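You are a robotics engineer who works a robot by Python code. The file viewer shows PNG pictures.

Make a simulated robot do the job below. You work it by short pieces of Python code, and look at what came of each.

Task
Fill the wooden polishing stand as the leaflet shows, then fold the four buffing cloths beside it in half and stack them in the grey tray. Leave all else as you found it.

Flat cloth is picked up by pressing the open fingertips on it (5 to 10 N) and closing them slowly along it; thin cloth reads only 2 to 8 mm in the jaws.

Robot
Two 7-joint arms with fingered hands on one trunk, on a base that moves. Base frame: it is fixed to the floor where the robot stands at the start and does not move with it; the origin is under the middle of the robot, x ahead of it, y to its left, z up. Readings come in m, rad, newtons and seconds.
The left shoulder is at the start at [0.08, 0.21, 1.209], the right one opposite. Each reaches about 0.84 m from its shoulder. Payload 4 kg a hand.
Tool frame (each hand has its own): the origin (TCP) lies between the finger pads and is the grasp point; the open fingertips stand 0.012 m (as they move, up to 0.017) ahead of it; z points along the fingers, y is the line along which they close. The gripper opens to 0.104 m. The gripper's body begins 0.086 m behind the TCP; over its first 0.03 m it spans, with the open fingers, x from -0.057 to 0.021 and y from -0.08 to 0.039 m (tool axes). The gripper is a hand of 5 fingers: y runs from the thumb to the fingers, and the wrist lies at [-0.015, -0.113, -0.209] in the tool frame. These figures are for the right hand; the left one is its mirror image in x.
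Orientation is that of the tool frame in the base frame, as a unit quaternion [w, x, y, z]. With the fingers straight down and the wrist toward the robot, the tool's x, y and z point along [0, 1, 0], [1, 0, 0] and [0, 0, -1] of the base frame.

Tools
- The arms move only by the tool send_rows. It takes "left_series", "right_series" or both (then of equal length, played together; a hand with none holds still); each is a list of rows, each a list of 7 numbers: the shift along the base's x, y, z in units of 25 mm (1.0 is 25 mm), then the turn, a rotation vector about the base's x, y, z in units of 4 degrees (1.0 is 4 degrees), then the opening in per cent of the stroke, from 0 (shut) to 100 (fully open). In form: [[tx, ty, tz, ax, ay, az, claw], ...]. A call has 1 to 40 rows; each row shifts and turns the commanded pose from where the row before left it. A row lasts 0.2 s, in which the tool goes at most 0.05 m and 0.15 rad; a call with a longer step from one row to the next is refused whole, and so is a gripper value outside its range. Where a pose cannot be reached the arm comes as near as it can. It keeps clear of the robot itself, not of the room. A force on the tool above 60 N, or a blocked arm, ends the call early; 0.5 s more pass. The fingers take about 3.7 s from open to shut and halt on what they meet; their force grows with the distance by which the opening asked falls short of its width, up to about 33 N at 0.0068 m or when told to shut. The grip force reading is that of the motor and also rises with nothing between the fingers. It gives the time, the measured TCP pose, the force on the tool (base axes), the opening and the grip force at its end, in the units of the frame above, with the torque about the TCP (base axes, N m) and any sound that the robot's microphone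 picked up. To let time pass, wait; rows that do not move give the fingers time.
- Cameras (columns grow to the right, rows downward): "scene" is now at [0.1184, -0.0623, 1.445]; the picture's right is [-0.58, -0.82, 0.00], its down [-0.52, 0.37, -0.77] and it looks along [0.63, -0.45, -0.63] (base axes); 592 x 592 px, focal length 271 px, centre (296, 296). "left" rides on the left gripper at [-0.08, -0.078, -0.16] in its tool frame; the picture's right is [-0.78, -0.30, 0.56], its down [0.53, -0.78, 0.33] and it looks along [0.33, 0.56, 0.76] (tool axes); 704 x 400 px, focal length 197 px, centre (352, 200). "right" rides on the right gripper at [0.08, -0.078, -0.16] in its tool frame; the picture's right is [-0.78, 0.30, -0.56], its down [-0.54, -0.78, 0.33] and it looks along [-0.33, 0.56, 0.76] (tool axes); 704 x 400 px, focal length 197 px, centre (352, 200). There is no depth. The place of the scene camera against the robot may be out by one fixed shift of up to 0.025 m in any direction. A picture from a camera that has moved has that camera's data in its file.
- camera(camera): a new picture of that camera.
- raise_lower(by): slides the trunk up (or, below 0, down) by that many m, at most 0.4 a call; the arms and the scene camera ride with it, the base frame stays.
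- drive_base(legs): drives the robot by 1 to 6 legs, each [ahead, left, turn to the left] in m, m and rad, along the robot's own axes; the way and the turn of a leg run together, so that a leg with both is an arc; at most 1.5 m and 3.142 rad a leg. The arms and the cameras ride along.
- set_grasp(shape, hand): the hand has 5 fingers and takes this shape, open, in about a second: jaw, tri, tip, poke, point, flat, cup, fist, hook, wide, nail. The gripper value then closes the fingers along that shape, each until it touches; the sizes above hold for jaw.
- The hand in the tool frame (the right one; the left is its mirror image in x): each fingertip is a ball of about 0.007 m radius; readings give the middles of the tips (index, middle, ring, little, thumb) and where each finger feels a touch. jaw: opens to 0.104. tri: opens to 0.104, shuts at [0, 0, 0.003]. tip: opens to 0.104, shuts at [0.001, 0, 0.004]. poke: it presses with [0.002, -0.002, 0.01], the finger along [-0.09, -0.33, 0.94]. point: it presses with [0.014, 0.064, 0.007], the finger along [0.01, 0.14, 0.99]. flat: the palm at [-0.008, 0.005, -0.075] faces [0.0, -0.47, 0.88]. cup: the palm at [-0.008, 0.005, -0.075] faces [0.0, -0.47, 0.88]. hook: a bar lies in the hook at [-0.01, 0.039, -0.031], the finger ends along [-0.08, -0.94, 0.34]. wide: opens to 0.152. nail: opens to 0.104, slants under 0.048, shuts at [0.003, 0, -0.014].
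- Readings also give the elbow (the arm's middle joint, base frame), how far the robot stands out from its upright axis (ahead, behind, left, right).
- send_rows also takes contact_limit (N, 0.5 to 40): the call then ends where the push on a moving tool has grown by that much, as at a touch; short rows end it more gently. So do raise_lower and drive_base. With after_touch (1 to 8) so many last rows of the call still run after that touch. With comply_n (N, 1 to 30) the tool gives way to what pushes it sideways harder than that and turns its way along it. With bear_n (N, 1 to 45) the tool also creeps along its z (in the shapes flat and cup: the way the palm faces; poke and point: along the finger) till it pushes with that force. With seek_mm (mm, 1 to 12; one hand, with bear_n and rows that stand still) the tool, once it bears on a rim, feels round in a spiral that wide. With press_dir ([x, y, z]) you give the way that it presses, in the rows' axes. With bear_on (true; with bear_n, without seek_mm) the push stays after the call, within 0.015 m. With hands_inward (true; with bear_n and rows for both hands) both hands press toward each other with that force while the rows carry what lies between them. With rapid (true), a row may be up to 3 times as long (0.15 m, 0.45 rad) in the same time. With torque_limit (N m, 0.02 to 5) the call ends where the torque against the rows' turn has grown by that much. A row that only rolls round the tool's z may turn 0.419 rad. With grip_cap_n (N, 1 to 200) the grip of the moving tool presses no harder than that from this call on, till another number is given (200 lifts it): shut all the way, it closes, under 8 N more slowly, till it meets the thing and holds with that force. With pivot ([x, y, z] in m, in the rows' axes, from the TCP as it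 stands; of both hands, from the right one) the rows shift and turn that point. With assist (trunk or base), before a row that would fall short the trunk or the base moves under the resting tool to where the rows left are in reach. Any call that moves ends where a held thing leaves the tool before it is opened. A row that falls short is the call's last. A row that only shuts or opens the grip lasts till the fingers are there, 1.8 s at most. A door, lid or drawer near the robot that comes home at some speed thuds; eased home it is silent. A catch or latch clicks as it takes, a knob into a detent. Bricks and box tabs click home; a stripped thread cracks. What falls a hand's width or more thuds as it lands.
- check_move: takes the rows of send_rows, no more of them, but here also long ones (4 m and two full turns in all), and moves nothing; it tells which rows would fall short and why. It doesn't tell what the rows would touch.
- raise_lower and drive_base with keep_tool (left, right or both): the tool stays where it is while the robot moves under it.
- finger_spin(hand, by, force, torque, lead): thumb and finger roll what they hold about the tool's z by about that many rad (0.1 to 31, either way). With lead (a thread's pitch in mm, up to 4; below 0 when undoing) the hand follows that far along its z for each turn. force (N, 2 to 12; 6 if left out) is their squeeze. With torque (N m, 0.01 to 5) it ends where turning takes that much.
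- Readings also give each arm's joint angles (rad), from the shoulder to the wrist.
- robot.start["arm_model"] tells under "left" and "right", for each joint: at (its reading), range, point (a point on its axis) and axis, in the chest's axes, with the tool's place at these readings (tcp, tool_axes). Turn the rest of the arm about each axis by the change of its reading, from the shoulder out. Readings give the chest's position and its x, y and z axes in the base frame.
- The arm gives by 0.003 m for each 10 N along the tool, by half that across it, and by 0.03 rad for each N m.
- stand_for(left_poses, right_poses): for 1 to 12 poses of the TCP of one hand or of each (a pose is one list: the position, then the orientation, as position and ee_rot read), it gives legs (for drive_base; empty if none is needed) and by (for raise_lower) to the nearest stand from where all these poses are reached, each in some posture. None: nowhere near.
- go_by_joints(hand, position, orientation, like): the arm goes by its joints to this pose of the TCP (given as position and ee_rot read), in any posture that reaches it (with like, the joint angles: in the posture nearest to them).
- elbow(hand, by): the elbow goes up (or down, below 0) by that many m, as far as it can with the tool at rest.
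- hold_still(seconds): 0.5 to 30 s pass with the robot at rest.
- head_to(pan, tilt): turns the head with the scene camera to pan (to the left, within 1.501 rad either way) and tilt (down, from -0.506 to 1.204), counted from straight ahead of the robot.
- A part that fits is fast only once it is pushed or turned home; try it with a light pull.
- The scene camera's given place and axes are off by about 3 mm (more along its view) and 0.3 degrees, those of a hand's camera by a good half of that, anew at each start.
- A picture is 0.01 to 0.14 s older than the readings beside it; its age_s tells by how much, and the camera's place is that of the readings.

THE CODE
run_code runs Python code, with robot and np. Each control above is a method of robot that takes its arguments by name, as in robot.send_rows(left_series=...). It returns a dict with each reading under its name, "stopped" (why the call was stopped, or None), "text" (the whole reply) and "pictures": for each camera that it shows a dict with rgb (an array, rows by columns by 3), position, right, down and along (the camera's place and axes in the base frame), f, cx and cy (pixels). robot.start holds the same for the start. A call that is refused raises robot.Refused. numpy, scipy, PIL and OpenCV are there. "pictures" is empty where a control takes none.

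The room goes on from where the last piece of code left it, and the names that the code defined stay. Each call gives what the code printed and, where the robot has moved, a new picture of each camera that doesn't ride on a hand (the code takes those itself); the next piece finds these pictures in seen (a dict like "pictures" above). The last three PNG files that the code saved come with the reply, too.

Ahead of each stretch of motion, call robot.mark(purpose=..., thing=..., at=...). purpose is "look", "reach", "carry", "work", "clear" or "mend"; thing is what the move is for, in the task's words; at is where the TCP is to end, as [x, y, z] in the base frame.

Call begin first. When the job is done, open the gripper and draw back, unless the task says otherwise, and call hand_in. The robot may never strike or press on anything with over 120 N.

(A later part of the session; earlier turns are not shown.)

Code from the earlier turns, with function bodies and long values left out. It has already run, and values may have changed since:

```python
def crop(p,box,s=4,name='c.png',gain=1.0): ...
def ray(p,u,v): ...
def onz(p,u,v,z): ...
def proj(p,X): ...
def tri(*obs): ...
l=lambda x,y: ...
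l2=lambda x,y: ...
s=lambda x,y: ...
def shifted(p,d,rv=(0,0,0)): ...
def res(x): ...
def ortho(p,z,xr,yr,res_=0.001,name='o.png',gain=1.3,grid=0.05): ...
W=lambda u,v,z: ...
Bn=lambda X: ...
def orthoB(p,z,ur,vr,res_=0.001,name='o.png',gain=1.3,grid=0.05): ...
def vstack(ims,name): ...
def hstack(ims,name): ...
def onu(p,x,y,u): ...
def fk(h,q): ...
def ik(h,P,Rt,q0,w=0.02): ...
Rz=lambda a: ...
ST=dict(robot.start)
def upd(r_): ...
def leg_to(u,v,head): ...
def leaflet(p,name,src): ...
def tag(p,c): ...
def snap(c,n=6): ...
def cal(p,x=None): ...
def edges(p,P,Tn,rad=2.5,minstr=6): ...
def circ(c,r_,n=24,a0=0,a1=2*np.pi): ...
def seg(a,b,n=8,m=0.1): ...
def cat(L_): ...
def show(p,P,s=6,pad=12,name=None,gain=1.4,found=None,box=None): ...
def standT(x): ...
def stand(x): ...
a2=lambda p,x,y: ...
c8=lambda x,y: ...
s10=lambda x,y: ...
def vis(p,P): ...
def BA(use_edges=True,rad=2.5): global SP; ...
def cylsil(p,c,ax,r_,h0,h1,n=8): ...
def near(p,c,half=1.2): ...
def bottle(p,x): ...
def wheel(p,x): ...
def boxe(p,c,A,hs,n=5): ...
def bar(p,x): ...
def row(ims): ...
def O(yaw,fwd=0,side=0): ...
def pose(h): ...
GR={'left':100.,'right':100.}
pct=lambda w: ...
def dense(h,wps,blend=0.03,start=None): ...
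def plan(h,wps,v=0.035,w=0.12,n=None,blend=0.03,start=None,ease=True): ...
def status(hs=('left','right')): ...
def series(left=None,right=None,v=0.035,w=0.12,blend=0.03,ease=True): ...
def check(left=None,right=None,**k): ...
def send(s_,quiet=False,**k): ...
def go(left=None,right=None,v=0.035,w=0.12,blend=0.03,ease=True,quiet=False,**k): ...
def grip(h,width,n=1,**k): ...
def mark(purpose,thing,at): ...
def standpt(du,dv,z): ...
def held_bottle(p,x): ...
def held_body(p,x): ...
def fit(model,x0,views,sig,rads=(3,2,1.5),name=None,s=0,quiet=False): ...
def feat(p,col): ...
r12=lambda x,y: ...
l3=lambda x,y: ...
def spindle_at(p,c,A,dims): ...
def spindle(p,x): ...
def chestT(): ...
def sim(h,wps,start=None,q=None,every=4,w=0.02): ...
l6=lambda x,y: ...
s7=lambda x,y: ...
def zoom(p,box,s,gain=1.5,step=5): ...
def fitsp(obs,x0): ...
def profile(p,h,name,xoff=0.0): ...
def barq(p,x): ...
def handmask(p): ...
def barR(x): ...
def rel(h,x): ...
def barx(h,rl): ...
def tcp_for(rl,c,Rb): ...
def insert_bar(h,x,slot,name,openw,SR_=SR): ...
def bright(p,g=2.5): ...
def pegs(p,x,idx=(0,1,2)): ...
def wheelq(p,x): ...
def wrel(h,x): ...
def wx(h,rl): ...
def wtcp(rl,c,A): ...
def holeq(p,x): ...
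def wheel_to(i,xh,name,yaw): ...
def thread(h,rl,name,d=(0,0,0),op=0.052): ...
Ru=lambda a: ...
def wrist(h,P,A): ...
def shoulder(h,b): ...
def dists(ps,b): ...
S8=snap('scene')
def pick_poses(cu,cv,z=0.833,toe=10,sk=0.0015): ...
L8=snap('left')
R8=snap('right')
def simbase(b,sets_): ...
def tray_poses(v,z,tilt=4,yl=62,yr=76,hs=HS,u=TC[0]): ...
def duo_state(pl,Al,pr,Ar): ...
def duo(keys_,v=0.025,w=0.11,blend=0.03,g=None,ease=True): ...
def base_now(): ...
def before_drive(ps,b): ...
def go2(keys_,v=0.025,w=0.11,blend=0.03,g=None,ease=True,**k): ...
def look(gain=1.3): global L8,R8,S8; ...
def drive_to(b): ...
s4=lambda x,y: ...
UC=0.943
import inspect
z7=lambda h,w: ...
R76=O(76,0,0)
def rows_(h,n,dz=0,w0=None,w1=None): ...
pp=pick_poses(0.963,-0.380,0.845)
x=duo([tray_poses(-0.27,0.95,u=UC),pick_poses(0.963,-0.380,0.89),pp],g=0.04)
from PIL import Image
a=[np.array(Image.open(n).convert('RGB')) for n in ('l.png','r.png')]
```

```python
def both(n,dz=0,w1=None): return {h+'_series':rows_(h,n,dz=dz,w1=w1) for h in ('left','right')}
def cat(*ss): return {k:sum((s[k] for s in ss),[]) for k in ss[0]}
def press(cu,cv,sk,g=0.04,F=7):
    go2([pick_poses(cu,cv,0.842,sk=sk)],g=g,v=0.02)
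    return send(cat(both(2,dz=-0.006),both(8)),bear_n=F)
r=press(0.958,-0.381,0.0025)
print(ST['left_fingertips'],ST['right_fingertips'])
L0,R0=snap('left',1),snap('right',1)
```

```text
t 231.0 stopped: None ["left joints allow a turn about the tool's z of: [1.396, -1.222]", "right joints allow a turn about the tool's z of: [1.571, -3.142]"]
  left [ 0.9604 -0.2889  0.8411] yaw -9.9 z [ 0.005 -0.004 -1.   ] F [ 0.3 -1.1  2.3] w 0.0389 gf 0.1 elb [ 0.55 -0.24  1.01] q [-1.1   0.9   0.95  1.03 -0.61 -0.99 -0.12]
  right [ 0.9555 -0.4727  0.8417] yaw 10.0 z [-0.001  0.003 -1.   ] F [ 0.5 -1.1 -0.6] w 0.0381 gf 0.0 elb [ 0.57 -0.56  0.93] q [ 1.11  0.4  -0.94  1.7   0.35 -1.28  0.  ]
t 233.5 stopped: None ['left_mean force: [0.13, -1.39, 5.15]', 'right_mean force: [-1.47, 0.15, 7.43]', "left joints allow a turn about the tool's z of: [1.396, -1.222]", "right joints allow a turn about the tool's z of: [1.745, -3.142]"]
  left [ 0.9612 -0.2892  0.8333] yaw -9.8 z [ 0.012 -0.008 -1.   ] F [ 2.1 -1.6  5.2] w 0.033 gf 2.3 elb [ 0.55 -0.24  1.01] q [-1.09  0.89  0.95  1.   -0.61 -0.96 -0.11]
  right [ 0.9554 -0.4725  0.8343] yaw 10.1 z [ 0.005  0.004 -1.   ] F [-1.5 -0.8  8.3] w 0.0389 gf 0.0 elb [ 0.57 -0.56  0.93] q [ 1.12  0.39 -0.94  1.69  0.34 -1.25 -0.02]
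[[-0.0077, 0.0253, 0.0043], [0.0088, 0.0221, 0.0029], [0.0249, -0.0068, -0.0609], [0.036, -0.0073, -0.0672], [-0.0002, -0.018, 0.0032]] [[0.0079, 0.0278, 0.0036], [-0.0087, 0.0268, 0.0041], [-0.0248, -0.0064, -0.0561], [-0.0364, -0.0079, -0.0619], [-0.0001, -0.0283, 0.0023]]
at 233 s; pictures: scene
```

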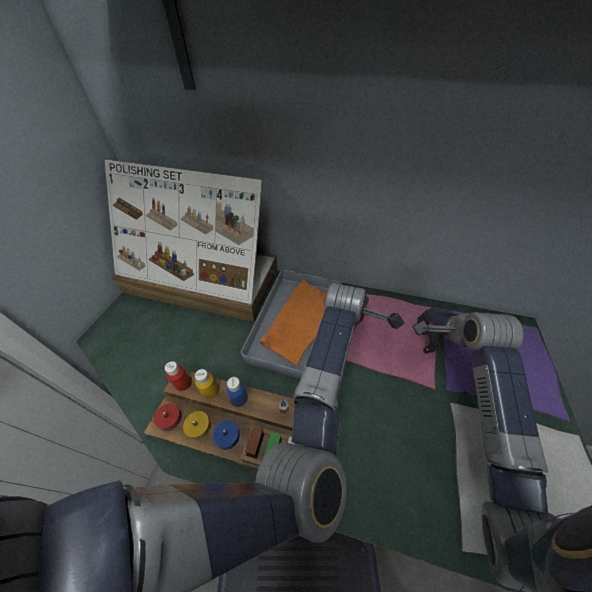

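```python
print(GR)
r=send(cat(both(9,w1=0),{'left_series':[[0]*7]*2,'right_series':[[0]*7]*2}),bear_n=7)
GR['left']=GR['right']=0
print(ST['left_fingertips'],ST['right_fingertips'])
look()
def o3(ur,vr,z=0.825,res=0.0005):
    orthoB(cal(L8),z,ur,vr,res,'o1.png',grid=0.02);orthoB(cal(R8),z,ur,vr,res,'o2.png',grid=0.02)
    a=[np.array(Image.open(n).convert('RGB')) for n in ('o1.png','o2.png')]
    import os; os.remove('o1.png'); os.remove('o2.png')
    Image.fromarray(np.hstack(a)).save('o3.png')
o3((0.80,1.12),(-0.54,-0.22))
```

```text
{'left': 38.46153846153847, 'right': 38.46153846153847}
t 240.2 stopped: None ['left_mean force: [0.25, -1.83, 7.08]', 'right_mean force: [0.58, 1.31, 7.05]', "left joints allow a turn about the tool's z of: [1.396, -1.222]", "right joints allow a turn about the tool's z of: [1.745, -3.142]"]
  left [ 0.9623 -0.2887  0.8331] yaw -9.8 z [ 0.012 -0.008 -1.   ] F [1.3 1.1 7.9] w 0.0063 gf 25.3 elb [ 0.55 -0.24  1.01] q [-1.09  0.89  0.94  1.   -0.61 -0.96 -0.11]
  right [ 0.9572 -0.4726  0.8339] yaw 10.0 z [ 0.013  0.006 -1.   ] F [ 2.7 -0.2  7.8] w 0.0071 gf 24.8 elb [ 0.57 -0.56  0.93] q [ 1.12  0.38 -0.94  1.69  0.34 -1.24 -0.02]
[[-0.0093, 0.0102, 0.0028], [0.0102, 0.0082, 0.002], [0.0248, -0.0049, -0.0648], [0.0379, -0.0063, -0.0698], [-0.0027, -0.0041, 0.0008]] [[0.0082, 0.0121, 0.0041], [-0.0075, 0.0101, 0.0026], [-0.0249, -0.0055, -0.0651], [-0.0371, -0.0061, -0.0714], [0.0009, -0.0041, 0.0007]]
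at 240 s; pictures: scene, l.png, r.png, o3.png
```

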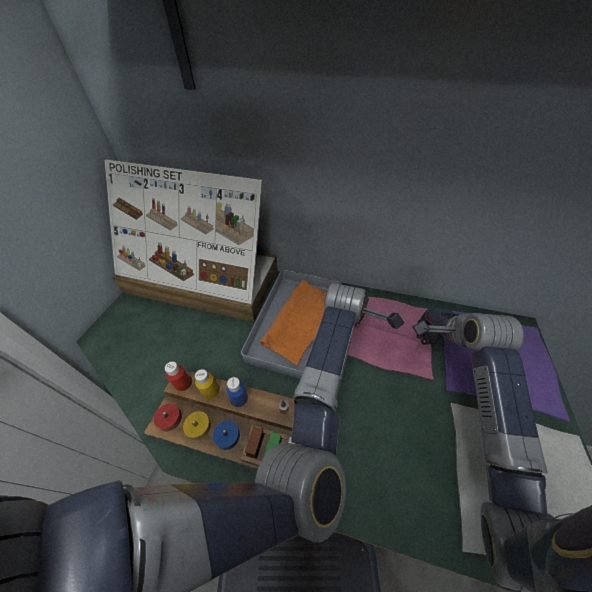

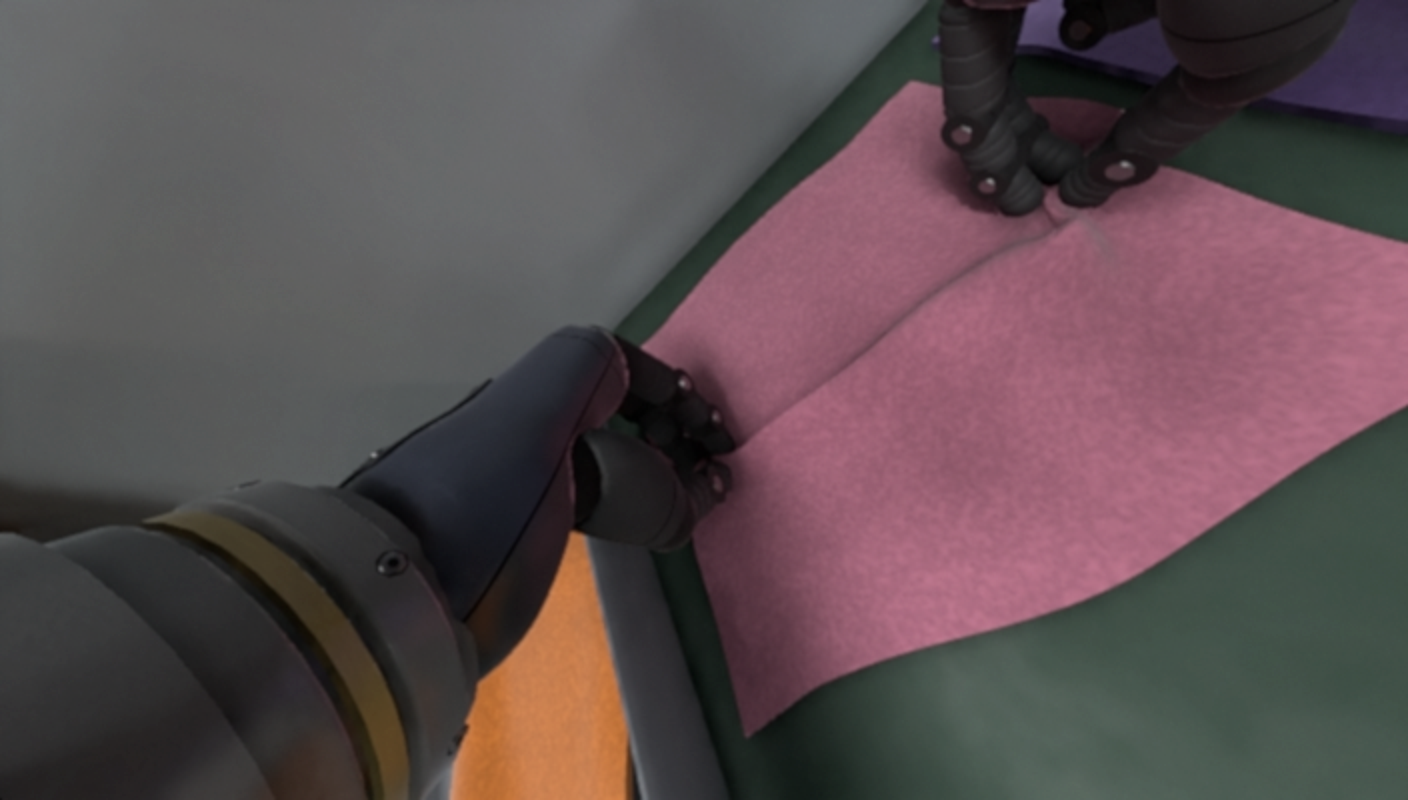

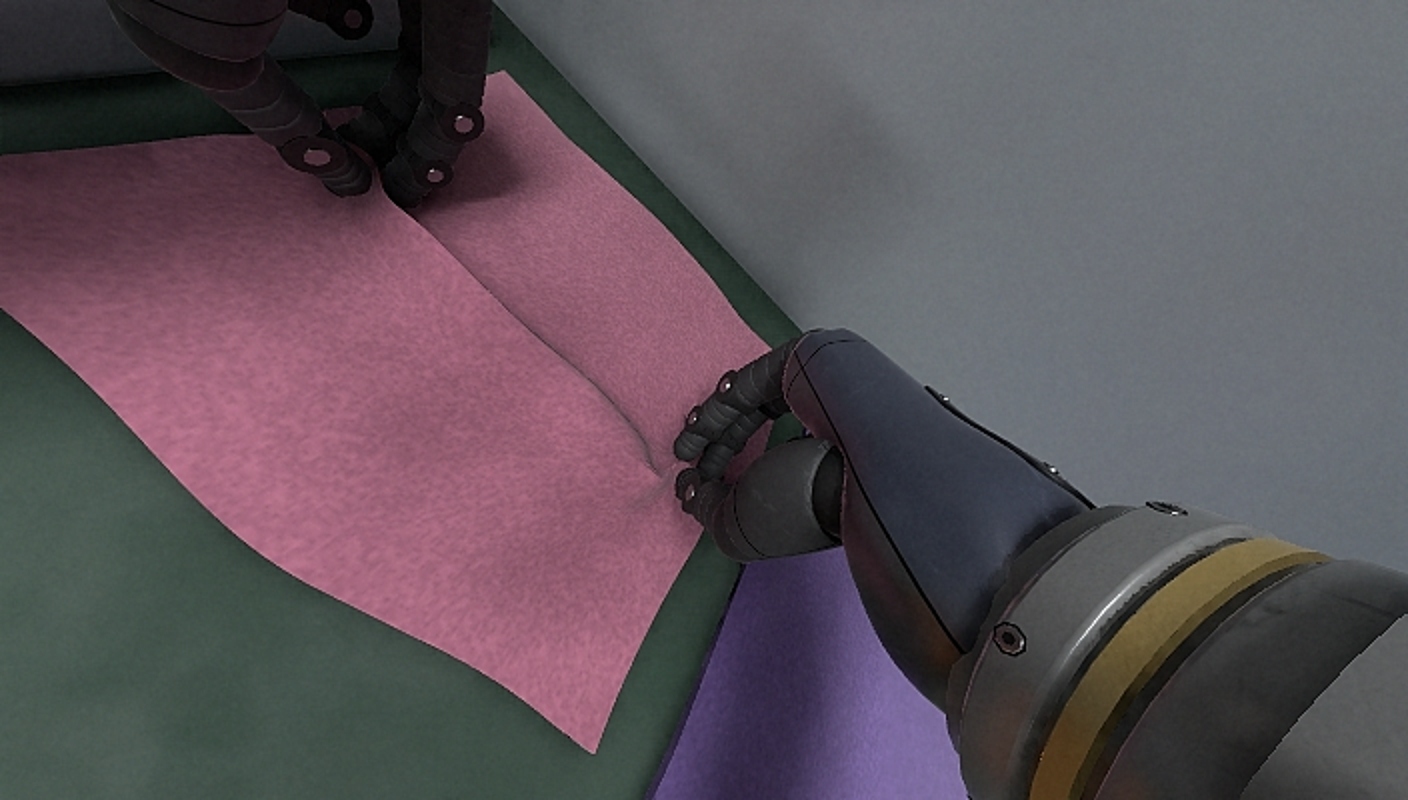

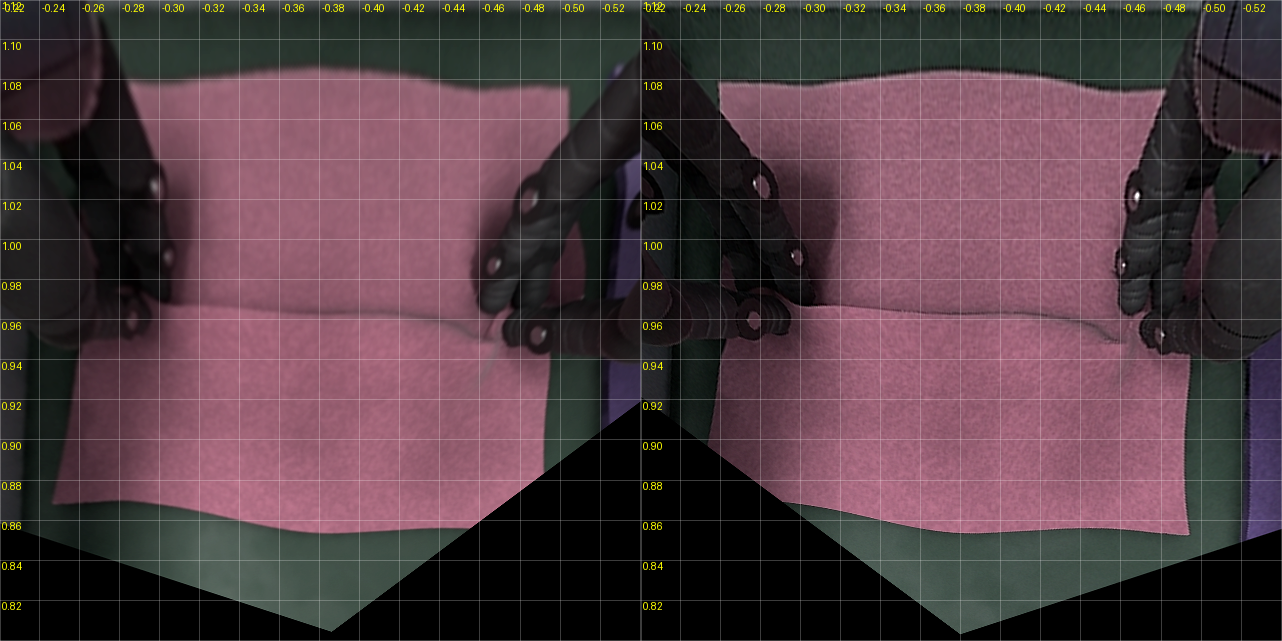

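```python
mark('carry','pink buffing cloth',(0.958,-0.381,0.995))
go2([pick_poses(0.958,-0.381,0.995,sk=0.0025)],v=0.015)
print(ST['left_fingertips'],ST['right_fingertips'])
look()
```

```text
t 243.1 stopped: None ["left joints allow a turn about the tool's z of: [1.571, -1.396]", "right joints allow a turn about the tool's z of: [0.873, -3.142]"]
  left [ 0.9586 -0.2897  0.9905] yaw -9.9 z [-0.009  0.002 -1.   ] F [-0.1 -3.   0.6] w 0.0061 gf 25.0 elb [ 0.58 -0.27  1.07] q [-1.09  1.14  0.84  1.17 -0.72 -1.35 -0.17]
  right [ 0.954  -0.4731  0.9893] yaw 10.0 z [-0.009  0.001 -1.   ] F [-0.4  0.2 -4.2] w 0.0058 gf 25.2 elb [ 0.66 -0.61  0.98] q [ 0.96  0.78 -0.76  1.85  0.57 -1.7   0.2 ]
[[-0.0088, 0.0101, 0.0032], [0.0104, 0.0069, 0.0021], [0.0248, -0.0049, -0.0648], [0.0379, -0.0063, -0.0698], [-0.0027, -0.0041, 0.0008]] [[0.0099, 0.0117, 0.004], [-0.0101, 0.0105, 0.0034], [-0.0249, -0.0055, -0.0651], [-0.0371, -0.0061, -0.0714], [0.0011, -0.0047, 0.0007]]
at 245 s; pictures: scene, l.png, r.png
```

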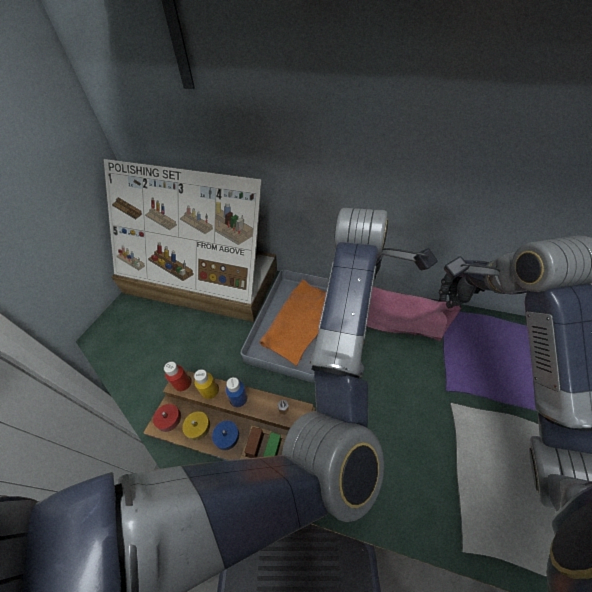

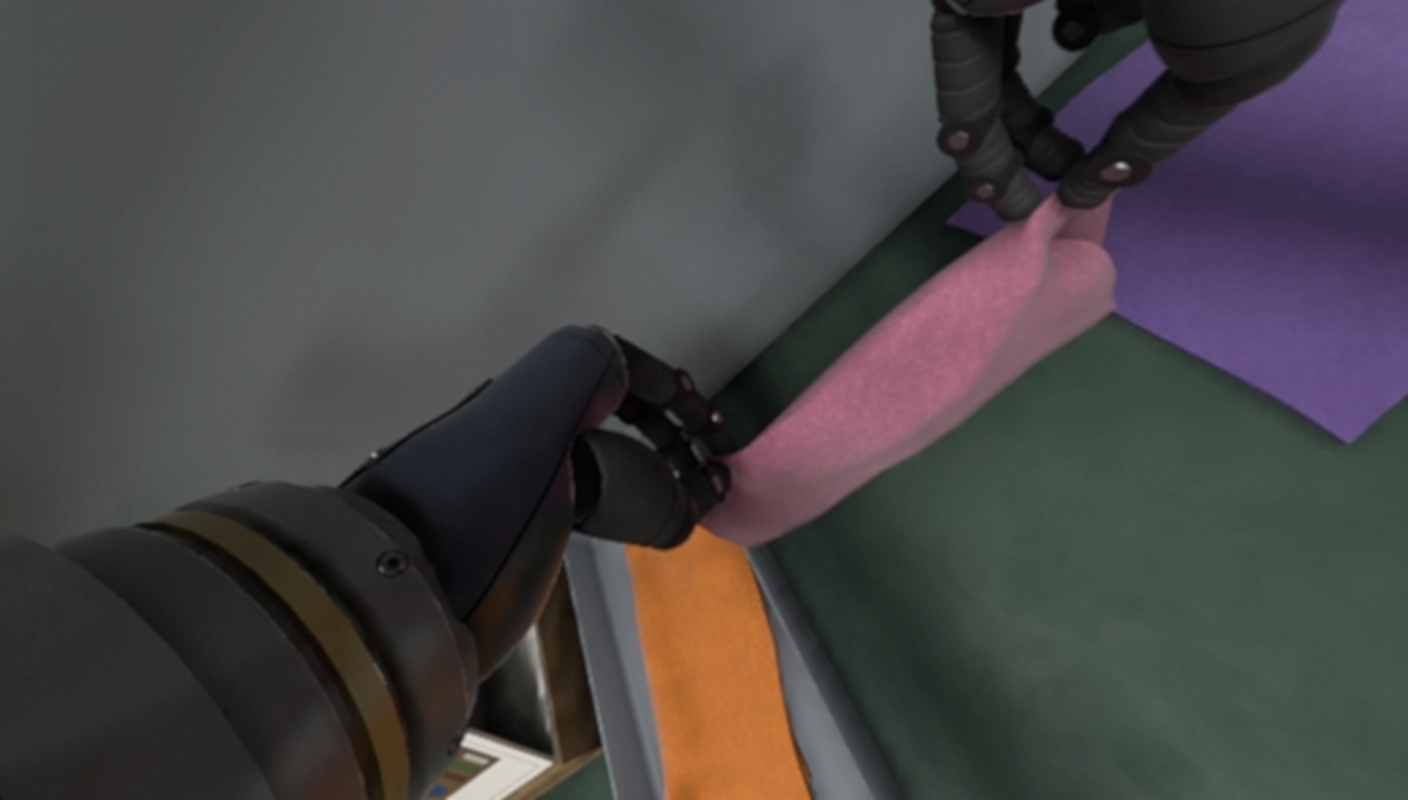

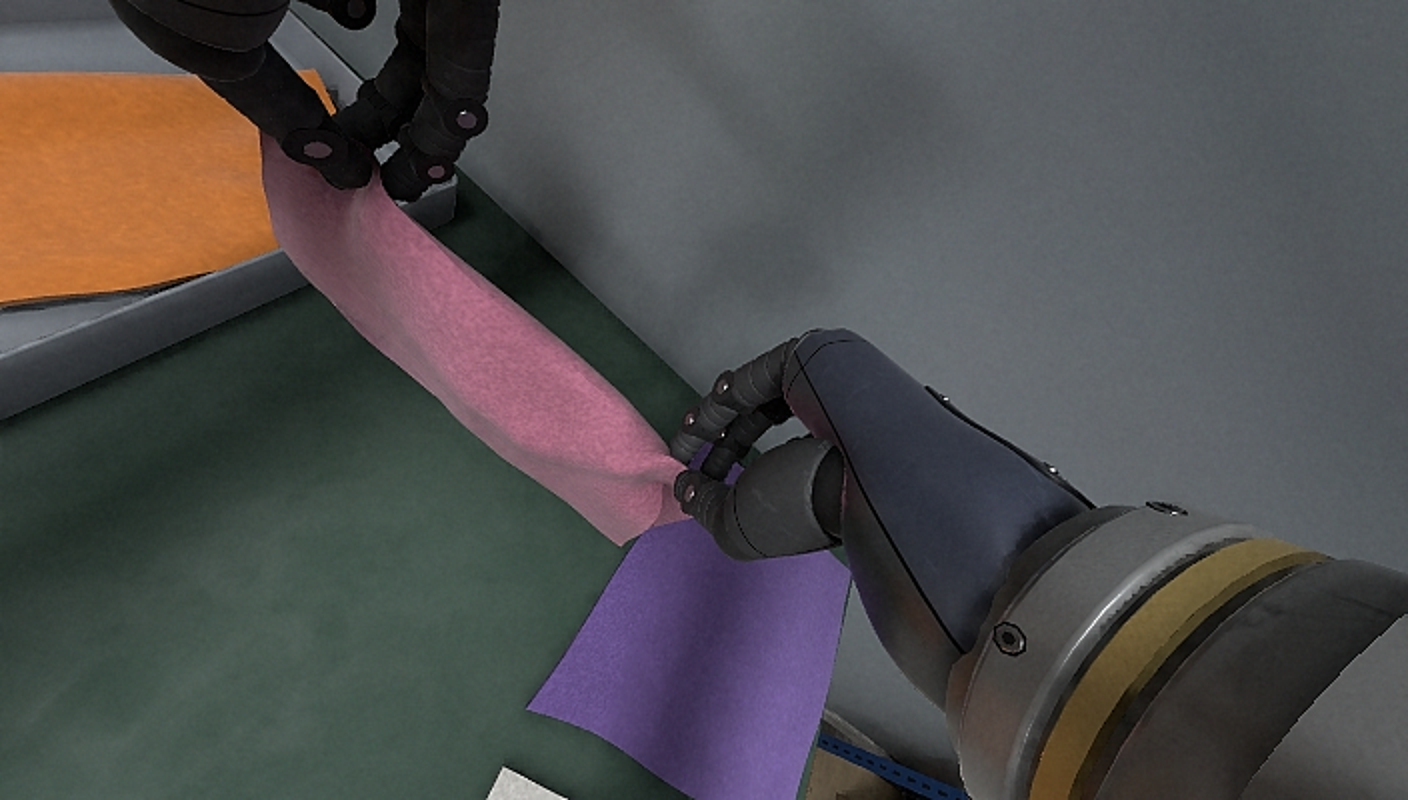

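```python
mark('carry','pink buffing cloth',(0.943,-0.092,0.86))
go2([tray_poses(-0.315,0.975,u=UC)],v=0.022,w=0.09)
look()
print(ST['left_fingertips'],ST['right_fingertips'])
```

```text
t 248.5 stopped: stopped in row 16 (right hand): the held thing left the tool; the commanded pose is now the measured one ["left joints allow a turn about the tool's z of: [3.84, -0.524]", "right joints allow a turn about the tool's z of: [1.047, -0.698]", 'stopped in row 16 (right hand): the held thing left the tool; the commanded pose is now the measured one']
  left [ 0.8515 -0.3119  0.9756] yaw 61.6 z [-0.009  0.071 -0.997] F [0.5 0.3 0.8] w 0.006 gf 24.7 elb [ 0.52 -0.31  1.08] q [-1.34  1.16  0.77  0.95 -1.46 -1.8   1.31]
  right [ 1.0348 -0.3187  0.9751] yaw 75.8 z [ 0.004  0.068 -0.998] F [ 0.6  0.2 -0.4] w 0.0 gf 24.7 elb [ 0.76 -0.55  1.06] q [ 0.54  1.1  -0.71  1.03  1.24 -1.49 -0.88]
[[-0.0091, 0.0086, 0.0028], [0.0104, 0.0069, 0.0021], [0.0248, -0.0049, -0.0648], [0.0379, -0.0063, -0.0698], [0.0003, -0.0038, 0.0005]] [[0.0064, 0.0004, 0.001], [-0.0097, -0.0052, -0.0043], [-0.0249, -0.0055, -0.0651], [-0.0371, -0.0061, -0.0714], [-0.0003, 0.0153, -0.0068]]
at 250 s; pictures: scene, l.png, r.png
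```

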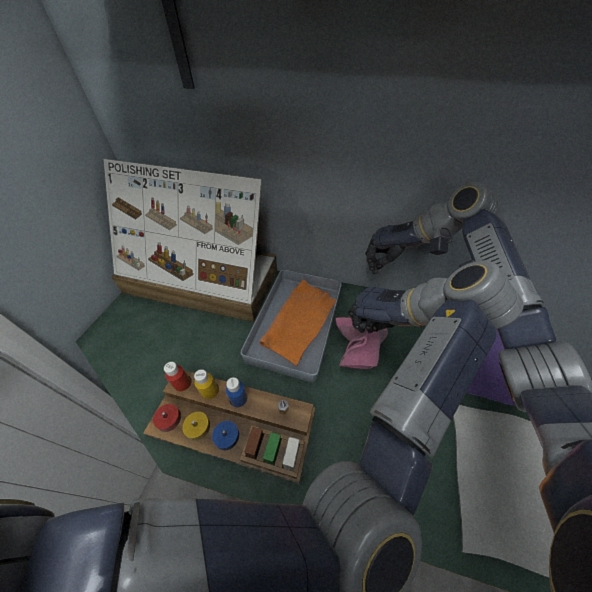

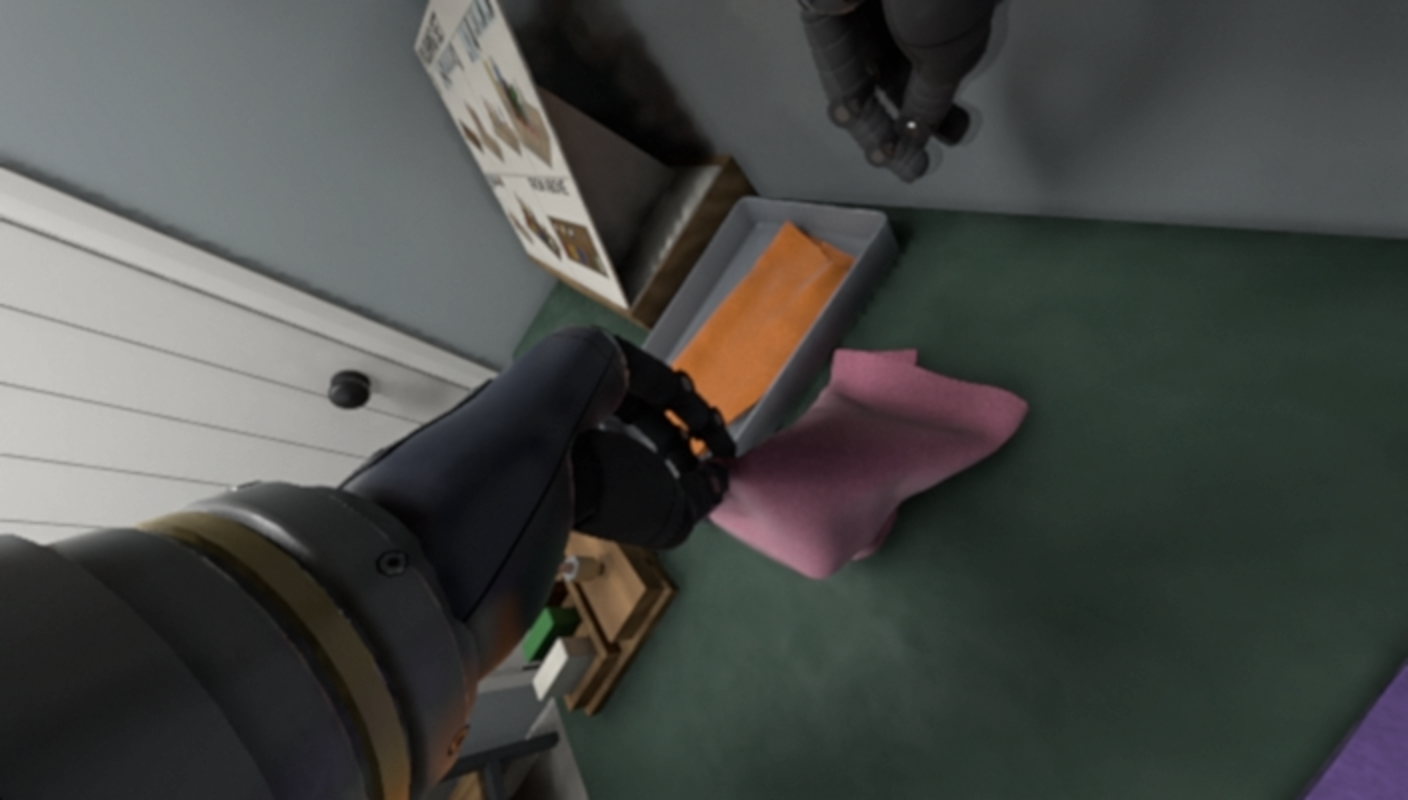

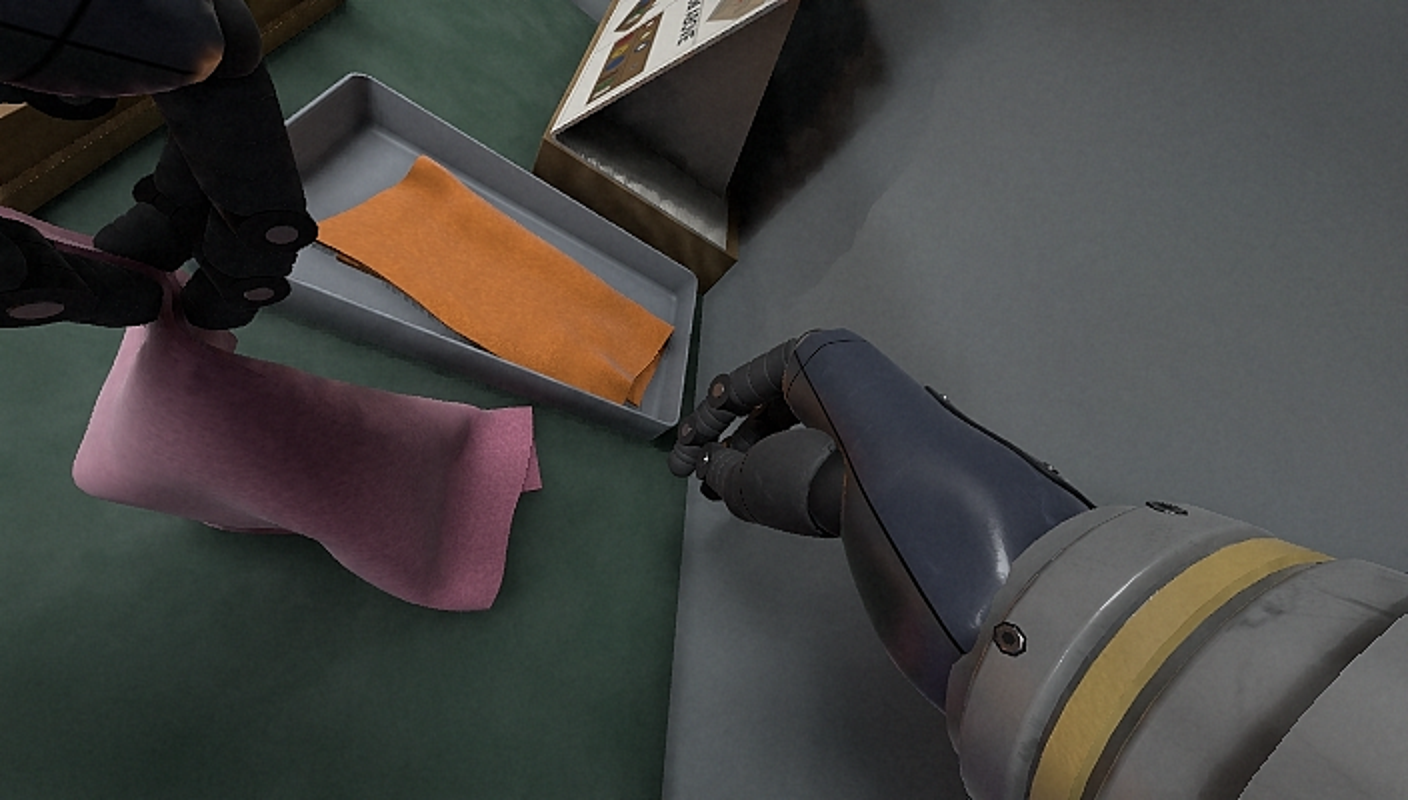

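```python
look(gain=1.6)
crop(L8,(340,150,530,310),6,'c1.png',gain=1.9)
crop(R8,(20,110,300,320),5,'c2.png',gain=1.7)
crop(S8,(320,290,410,380),10,'c3.png',gain=1.7)
for n,(l,r_) in dict(top=((835,350),(532,407)),bot=((917,350),(541,488)),apex=((1027,405),(490,608)),nearc=((820,577),(76,480))).items():
    P,e=tri(a2(L8,*l),a2(R8,*r_)); print(n,Bn(P),e)
```

```text
top [ 0.9701 -0.2454  0.8373] [[0.0, -0.0], [-0.0, 0.0]]
bot [ 0.9929 -0.303   0.8346] [[-0.2, 0.0], [0.1, 0.2]]
apex [ 0.9823 -0.3796  0.834 ] [[0.6, -0.2], [-0.2, -0.4]]
nearc [ 0.8288 -0.3524  0.8925] [[-1.1, -0.0], [1.0, 1.5]]
at 250 s; pictures: c1.png, c2.png, c3.png
```

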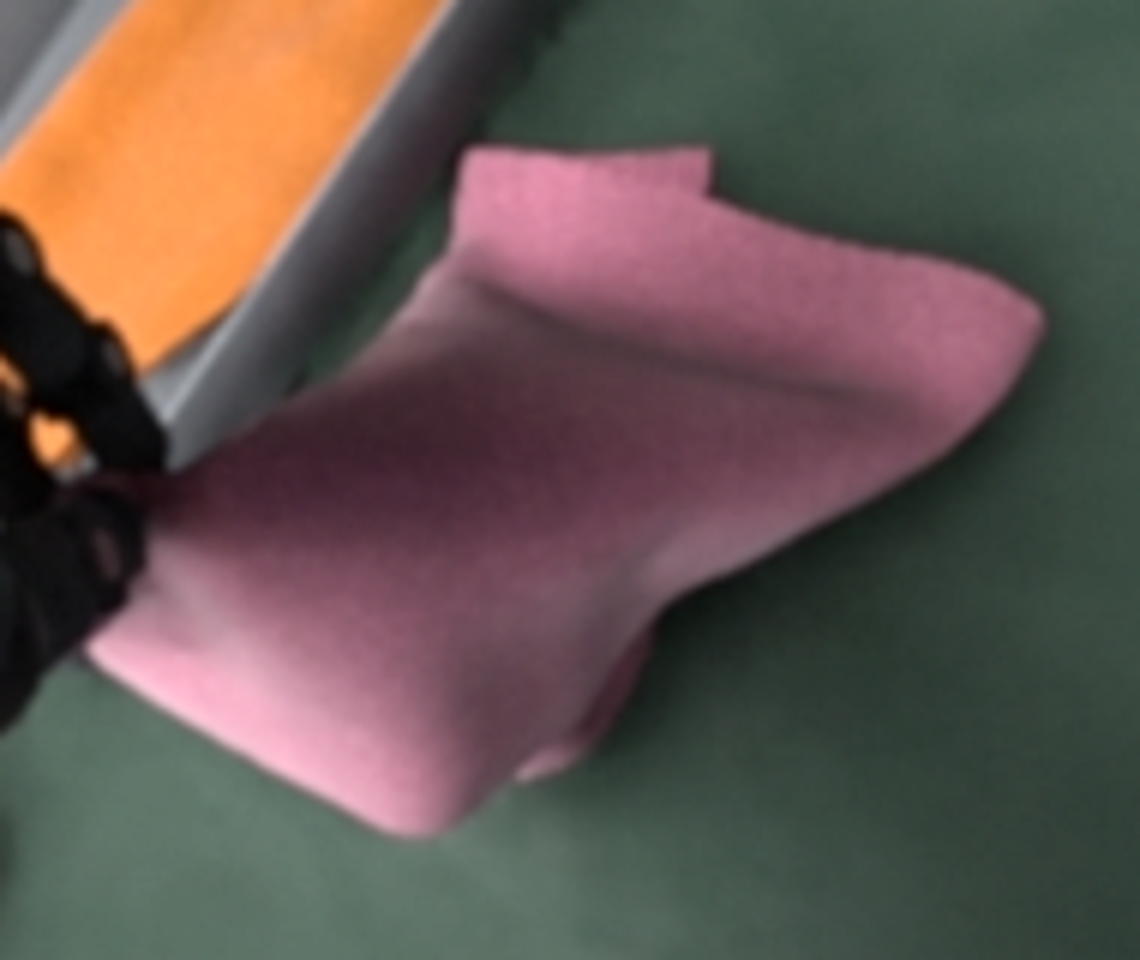

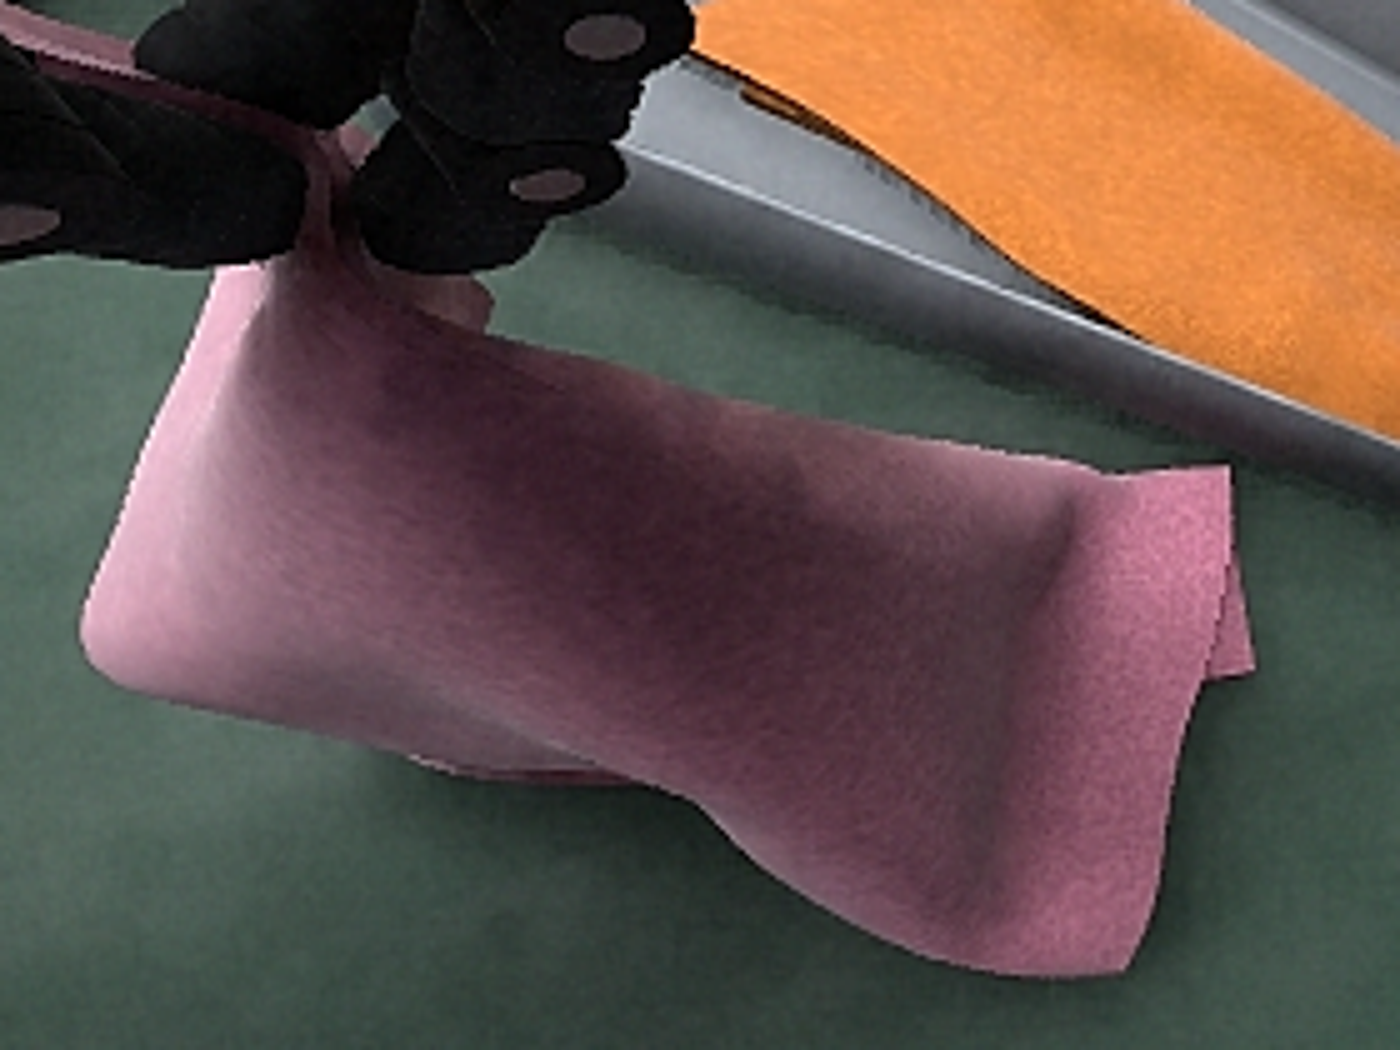

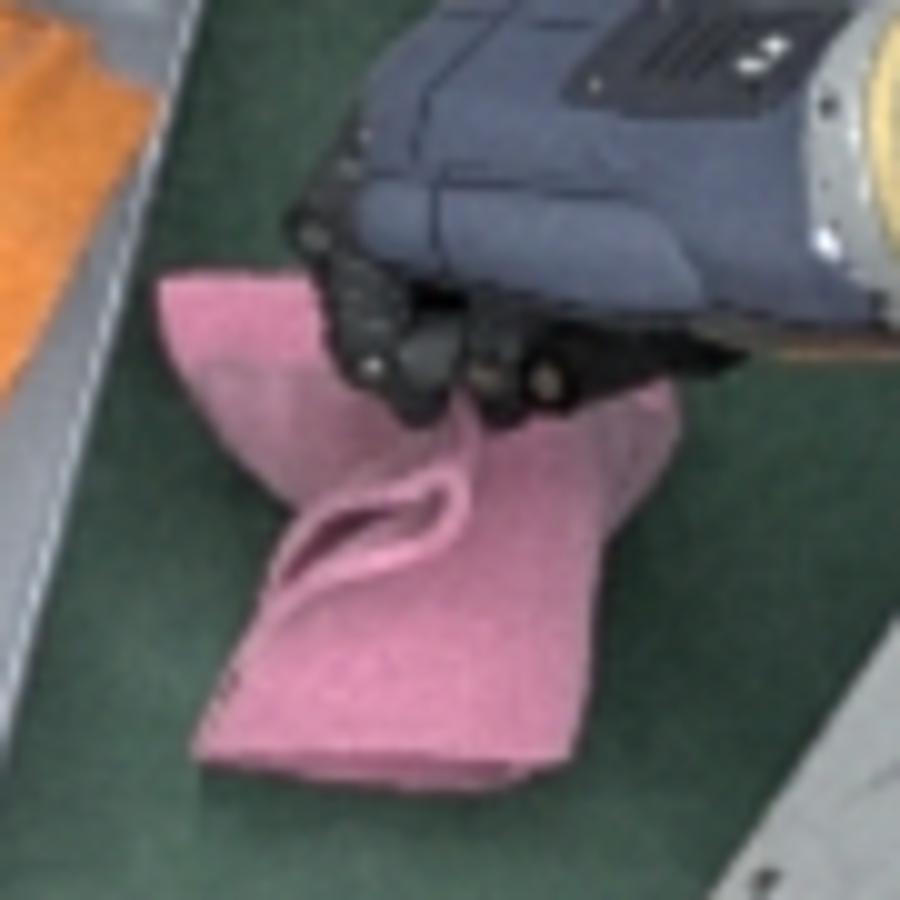

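```python
Rl=pose('left')[1]
check(left=[((0.87,-0.34,1.06),O(58),0),((0.95,-0.43,1.10),O(52),0)],right=[((1.04,-0.45,0.98),O(55),0.02),((1.03,-0.62,0.98),O(40),0.04)])
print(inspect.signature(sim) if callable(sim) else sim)
```

```text
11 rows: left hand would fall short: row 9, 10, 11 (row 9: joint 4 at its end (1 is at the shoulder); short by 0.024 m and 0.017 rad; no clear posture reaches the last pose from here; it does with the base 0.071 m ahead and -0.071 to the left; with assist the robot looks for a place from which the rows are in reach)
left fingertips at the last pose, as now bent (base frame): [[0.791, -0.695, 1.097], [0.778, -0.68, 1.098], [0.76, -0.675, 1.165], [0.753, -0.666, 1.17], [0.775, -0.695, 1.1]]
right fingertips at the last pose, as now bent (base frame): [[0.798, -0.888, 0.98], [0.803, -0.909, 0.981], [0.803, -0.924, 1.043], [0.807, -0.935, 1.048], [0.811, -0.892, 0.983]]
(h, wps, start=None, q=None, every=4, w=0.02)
at 250 s; pictures: scene
```

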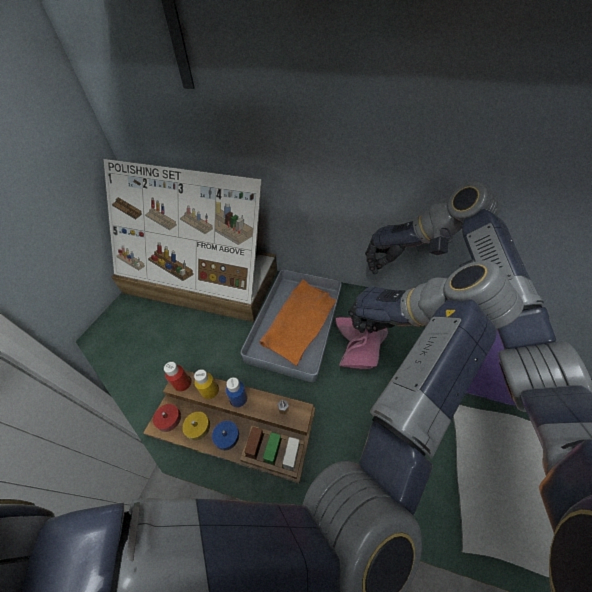

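```python
for top,yw in (((0.91,-0.45,1.09),35),((0.89,-0.45,1.09),45),((0.90,-0.43,1.09),45),((0.92,-0.45,1.09),25)):
    print(top,yw)
    check(left=[((0.86,-0.34,1.05),O(56),0),(top,O(yw),0),((0.79,-0.39,0.97),O(52),0),((0.71,-0.32,0.885),O(60),0)],right=[((1.04,-0.45,0.98),O(55),0.02),((1.03,-0.62,0.98),O(40),0.04)])
```

```text
(0.91, -0.45, 1.09) 35
16 rows: every row is in reach
left fingertips at the last pose, as now bent (base frame): [[0.595, -0.517, 0.882], [0.58, -0.504, 0.883], [0.562, -0.502, 0.95], [0.553, -0.494, 0.955], [0.58, -0.52, 0.885]]
right fingertips at the last pose, as now bent (base frame): [[0.798, -0.888, 0.98], [0.803, -0.909, 0.981], [0.803, -0.924, 1.043], [0.807, -0.935, 1.048], [0.811, -0.893, 0.983]]
(0.89, -0.45, 1.09) 45
16 rows: every row is in reach
left fingertips at the last pose, as now bent (base frame): [[0.595, -0.517, 0.882], [0.58, -0.504, 0.883], [0.562, -0.502, 0.95], [0.553, -0.493, 0.955], [0.579, -0.519, 0.885]]
right fingertips at the last pose, as now bent (base frame): [[0.798, -0.888, 0.98], [0.803, -0.909, 0.981], [0.803, -0.924, 1.043], [0.807, -0.935, 1.048], [0.811, -0.893, 0.983]]
(0.9, -0.43, 1.09) 45
15 rows: every row is in reach
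left fingertips at the last pose, as now bent (base frame): [[0.595, -0.517, 0.882], [0.58, -0.504, 0.883], [0.562, -0.501, 0.95], [0.553, -0.493, 0.955], [0.58, -0.519, 0.885]]
right fingertips at the last pose, as now bent (base frame): [[0.798, -0.888, 0.98], [0.803, -0.908, 0.981], [0.803, -0.923, 1.043], [0.807, -0.935, 1.048], [0.81, -0.892, 0.983]]
(0.92, -0.45, 1.09) 25
18 rows: every row is in reach
left fingertips at the last pose, as now bent (base frame): [[0.595, -0.517, 0.882], [0.58, -0.504, 0.883], [0.562, -0.502, 0.95], [0.553, -0.493, 0.955], [0.58, -0.519, 0.885]]
right fingertips at the last pose, as now bent (base frame): [[0.798, -0.888, 0.98], [0.803, -0.909, 0.981], [0.803, -0.924, 1.043], [0.807, -0.935, 1.048], [0.81, -0.893, 0.983]]
at 250 s; pictures: scene
```

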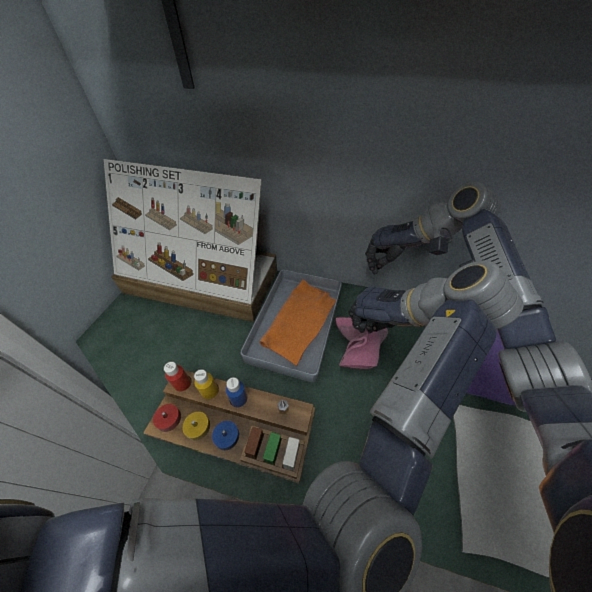

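```python
mark('mend','pink buffing cloth',(0.89,-0.44,1.09))
go(left=[((0.86,-0.335,1.05),O(56),0),((0.89,-0.44,1.09),O(48),0)],right=[((1.04,-0.45,0.98),O(55),0.02),((1.02,-0.62,0.98),O(40),0.04)],v=0.022,grip_cap_n=16)
print(ST['left_fingertips'],ST['right_fingertips'])
look(gain=1.6)
crop(S8,(330,200,560,430),5,'c3.png',gain=1.7)
```

```text
t 253.3 stopped: None ["left joints allow a turn about the tool's z of: [2.618, 0.0]", "right joints allow a turn about the tool's z of: [2.094, -1.047]"]
  left [ 0.8895 -0.4395  1.0898] yaw 48.0 z [ 0.008 -0.008 -1.   ] F [-0.9 -0.8  0.8] w 0.0029 gf 16.0 elb [ 0.59 -0.3   1.23] q [-1.14  1.69  0.7   0.09 -1.36 -1.76  1.54]
  right [ 1.0192 -0.6205  0.9798] yaw 40.0 z [-0.001  0.002 -1.   ] F [-1.9  0.7 -0.8] w 0.0393 gf 0.0 elb [ 0.68 -0.66  1.04] q [ 1.08  1.05 -0.62  1.14  1.08 -1.58 -0.78]
[[-0.01, 0.0086, 0.0046], [0.0099, 0.0072, 0.0026], [0.0248, -0.0049, -0.0648], [0.0379, -0.0063, -0.0698], [-0.0022, -0.0038, 0.0013]] [[0.0092, 0.0272, 0.0036], [-0.0085, 0.0268, 0.0039], [-0.0254, -0.007, -0.0565], [-0.0369, -0.008, -0.0619], [-0.0006, -0.0278, 0.0036]]
at 257 s; pictures: scene, l.png, r.png, c3.png
```

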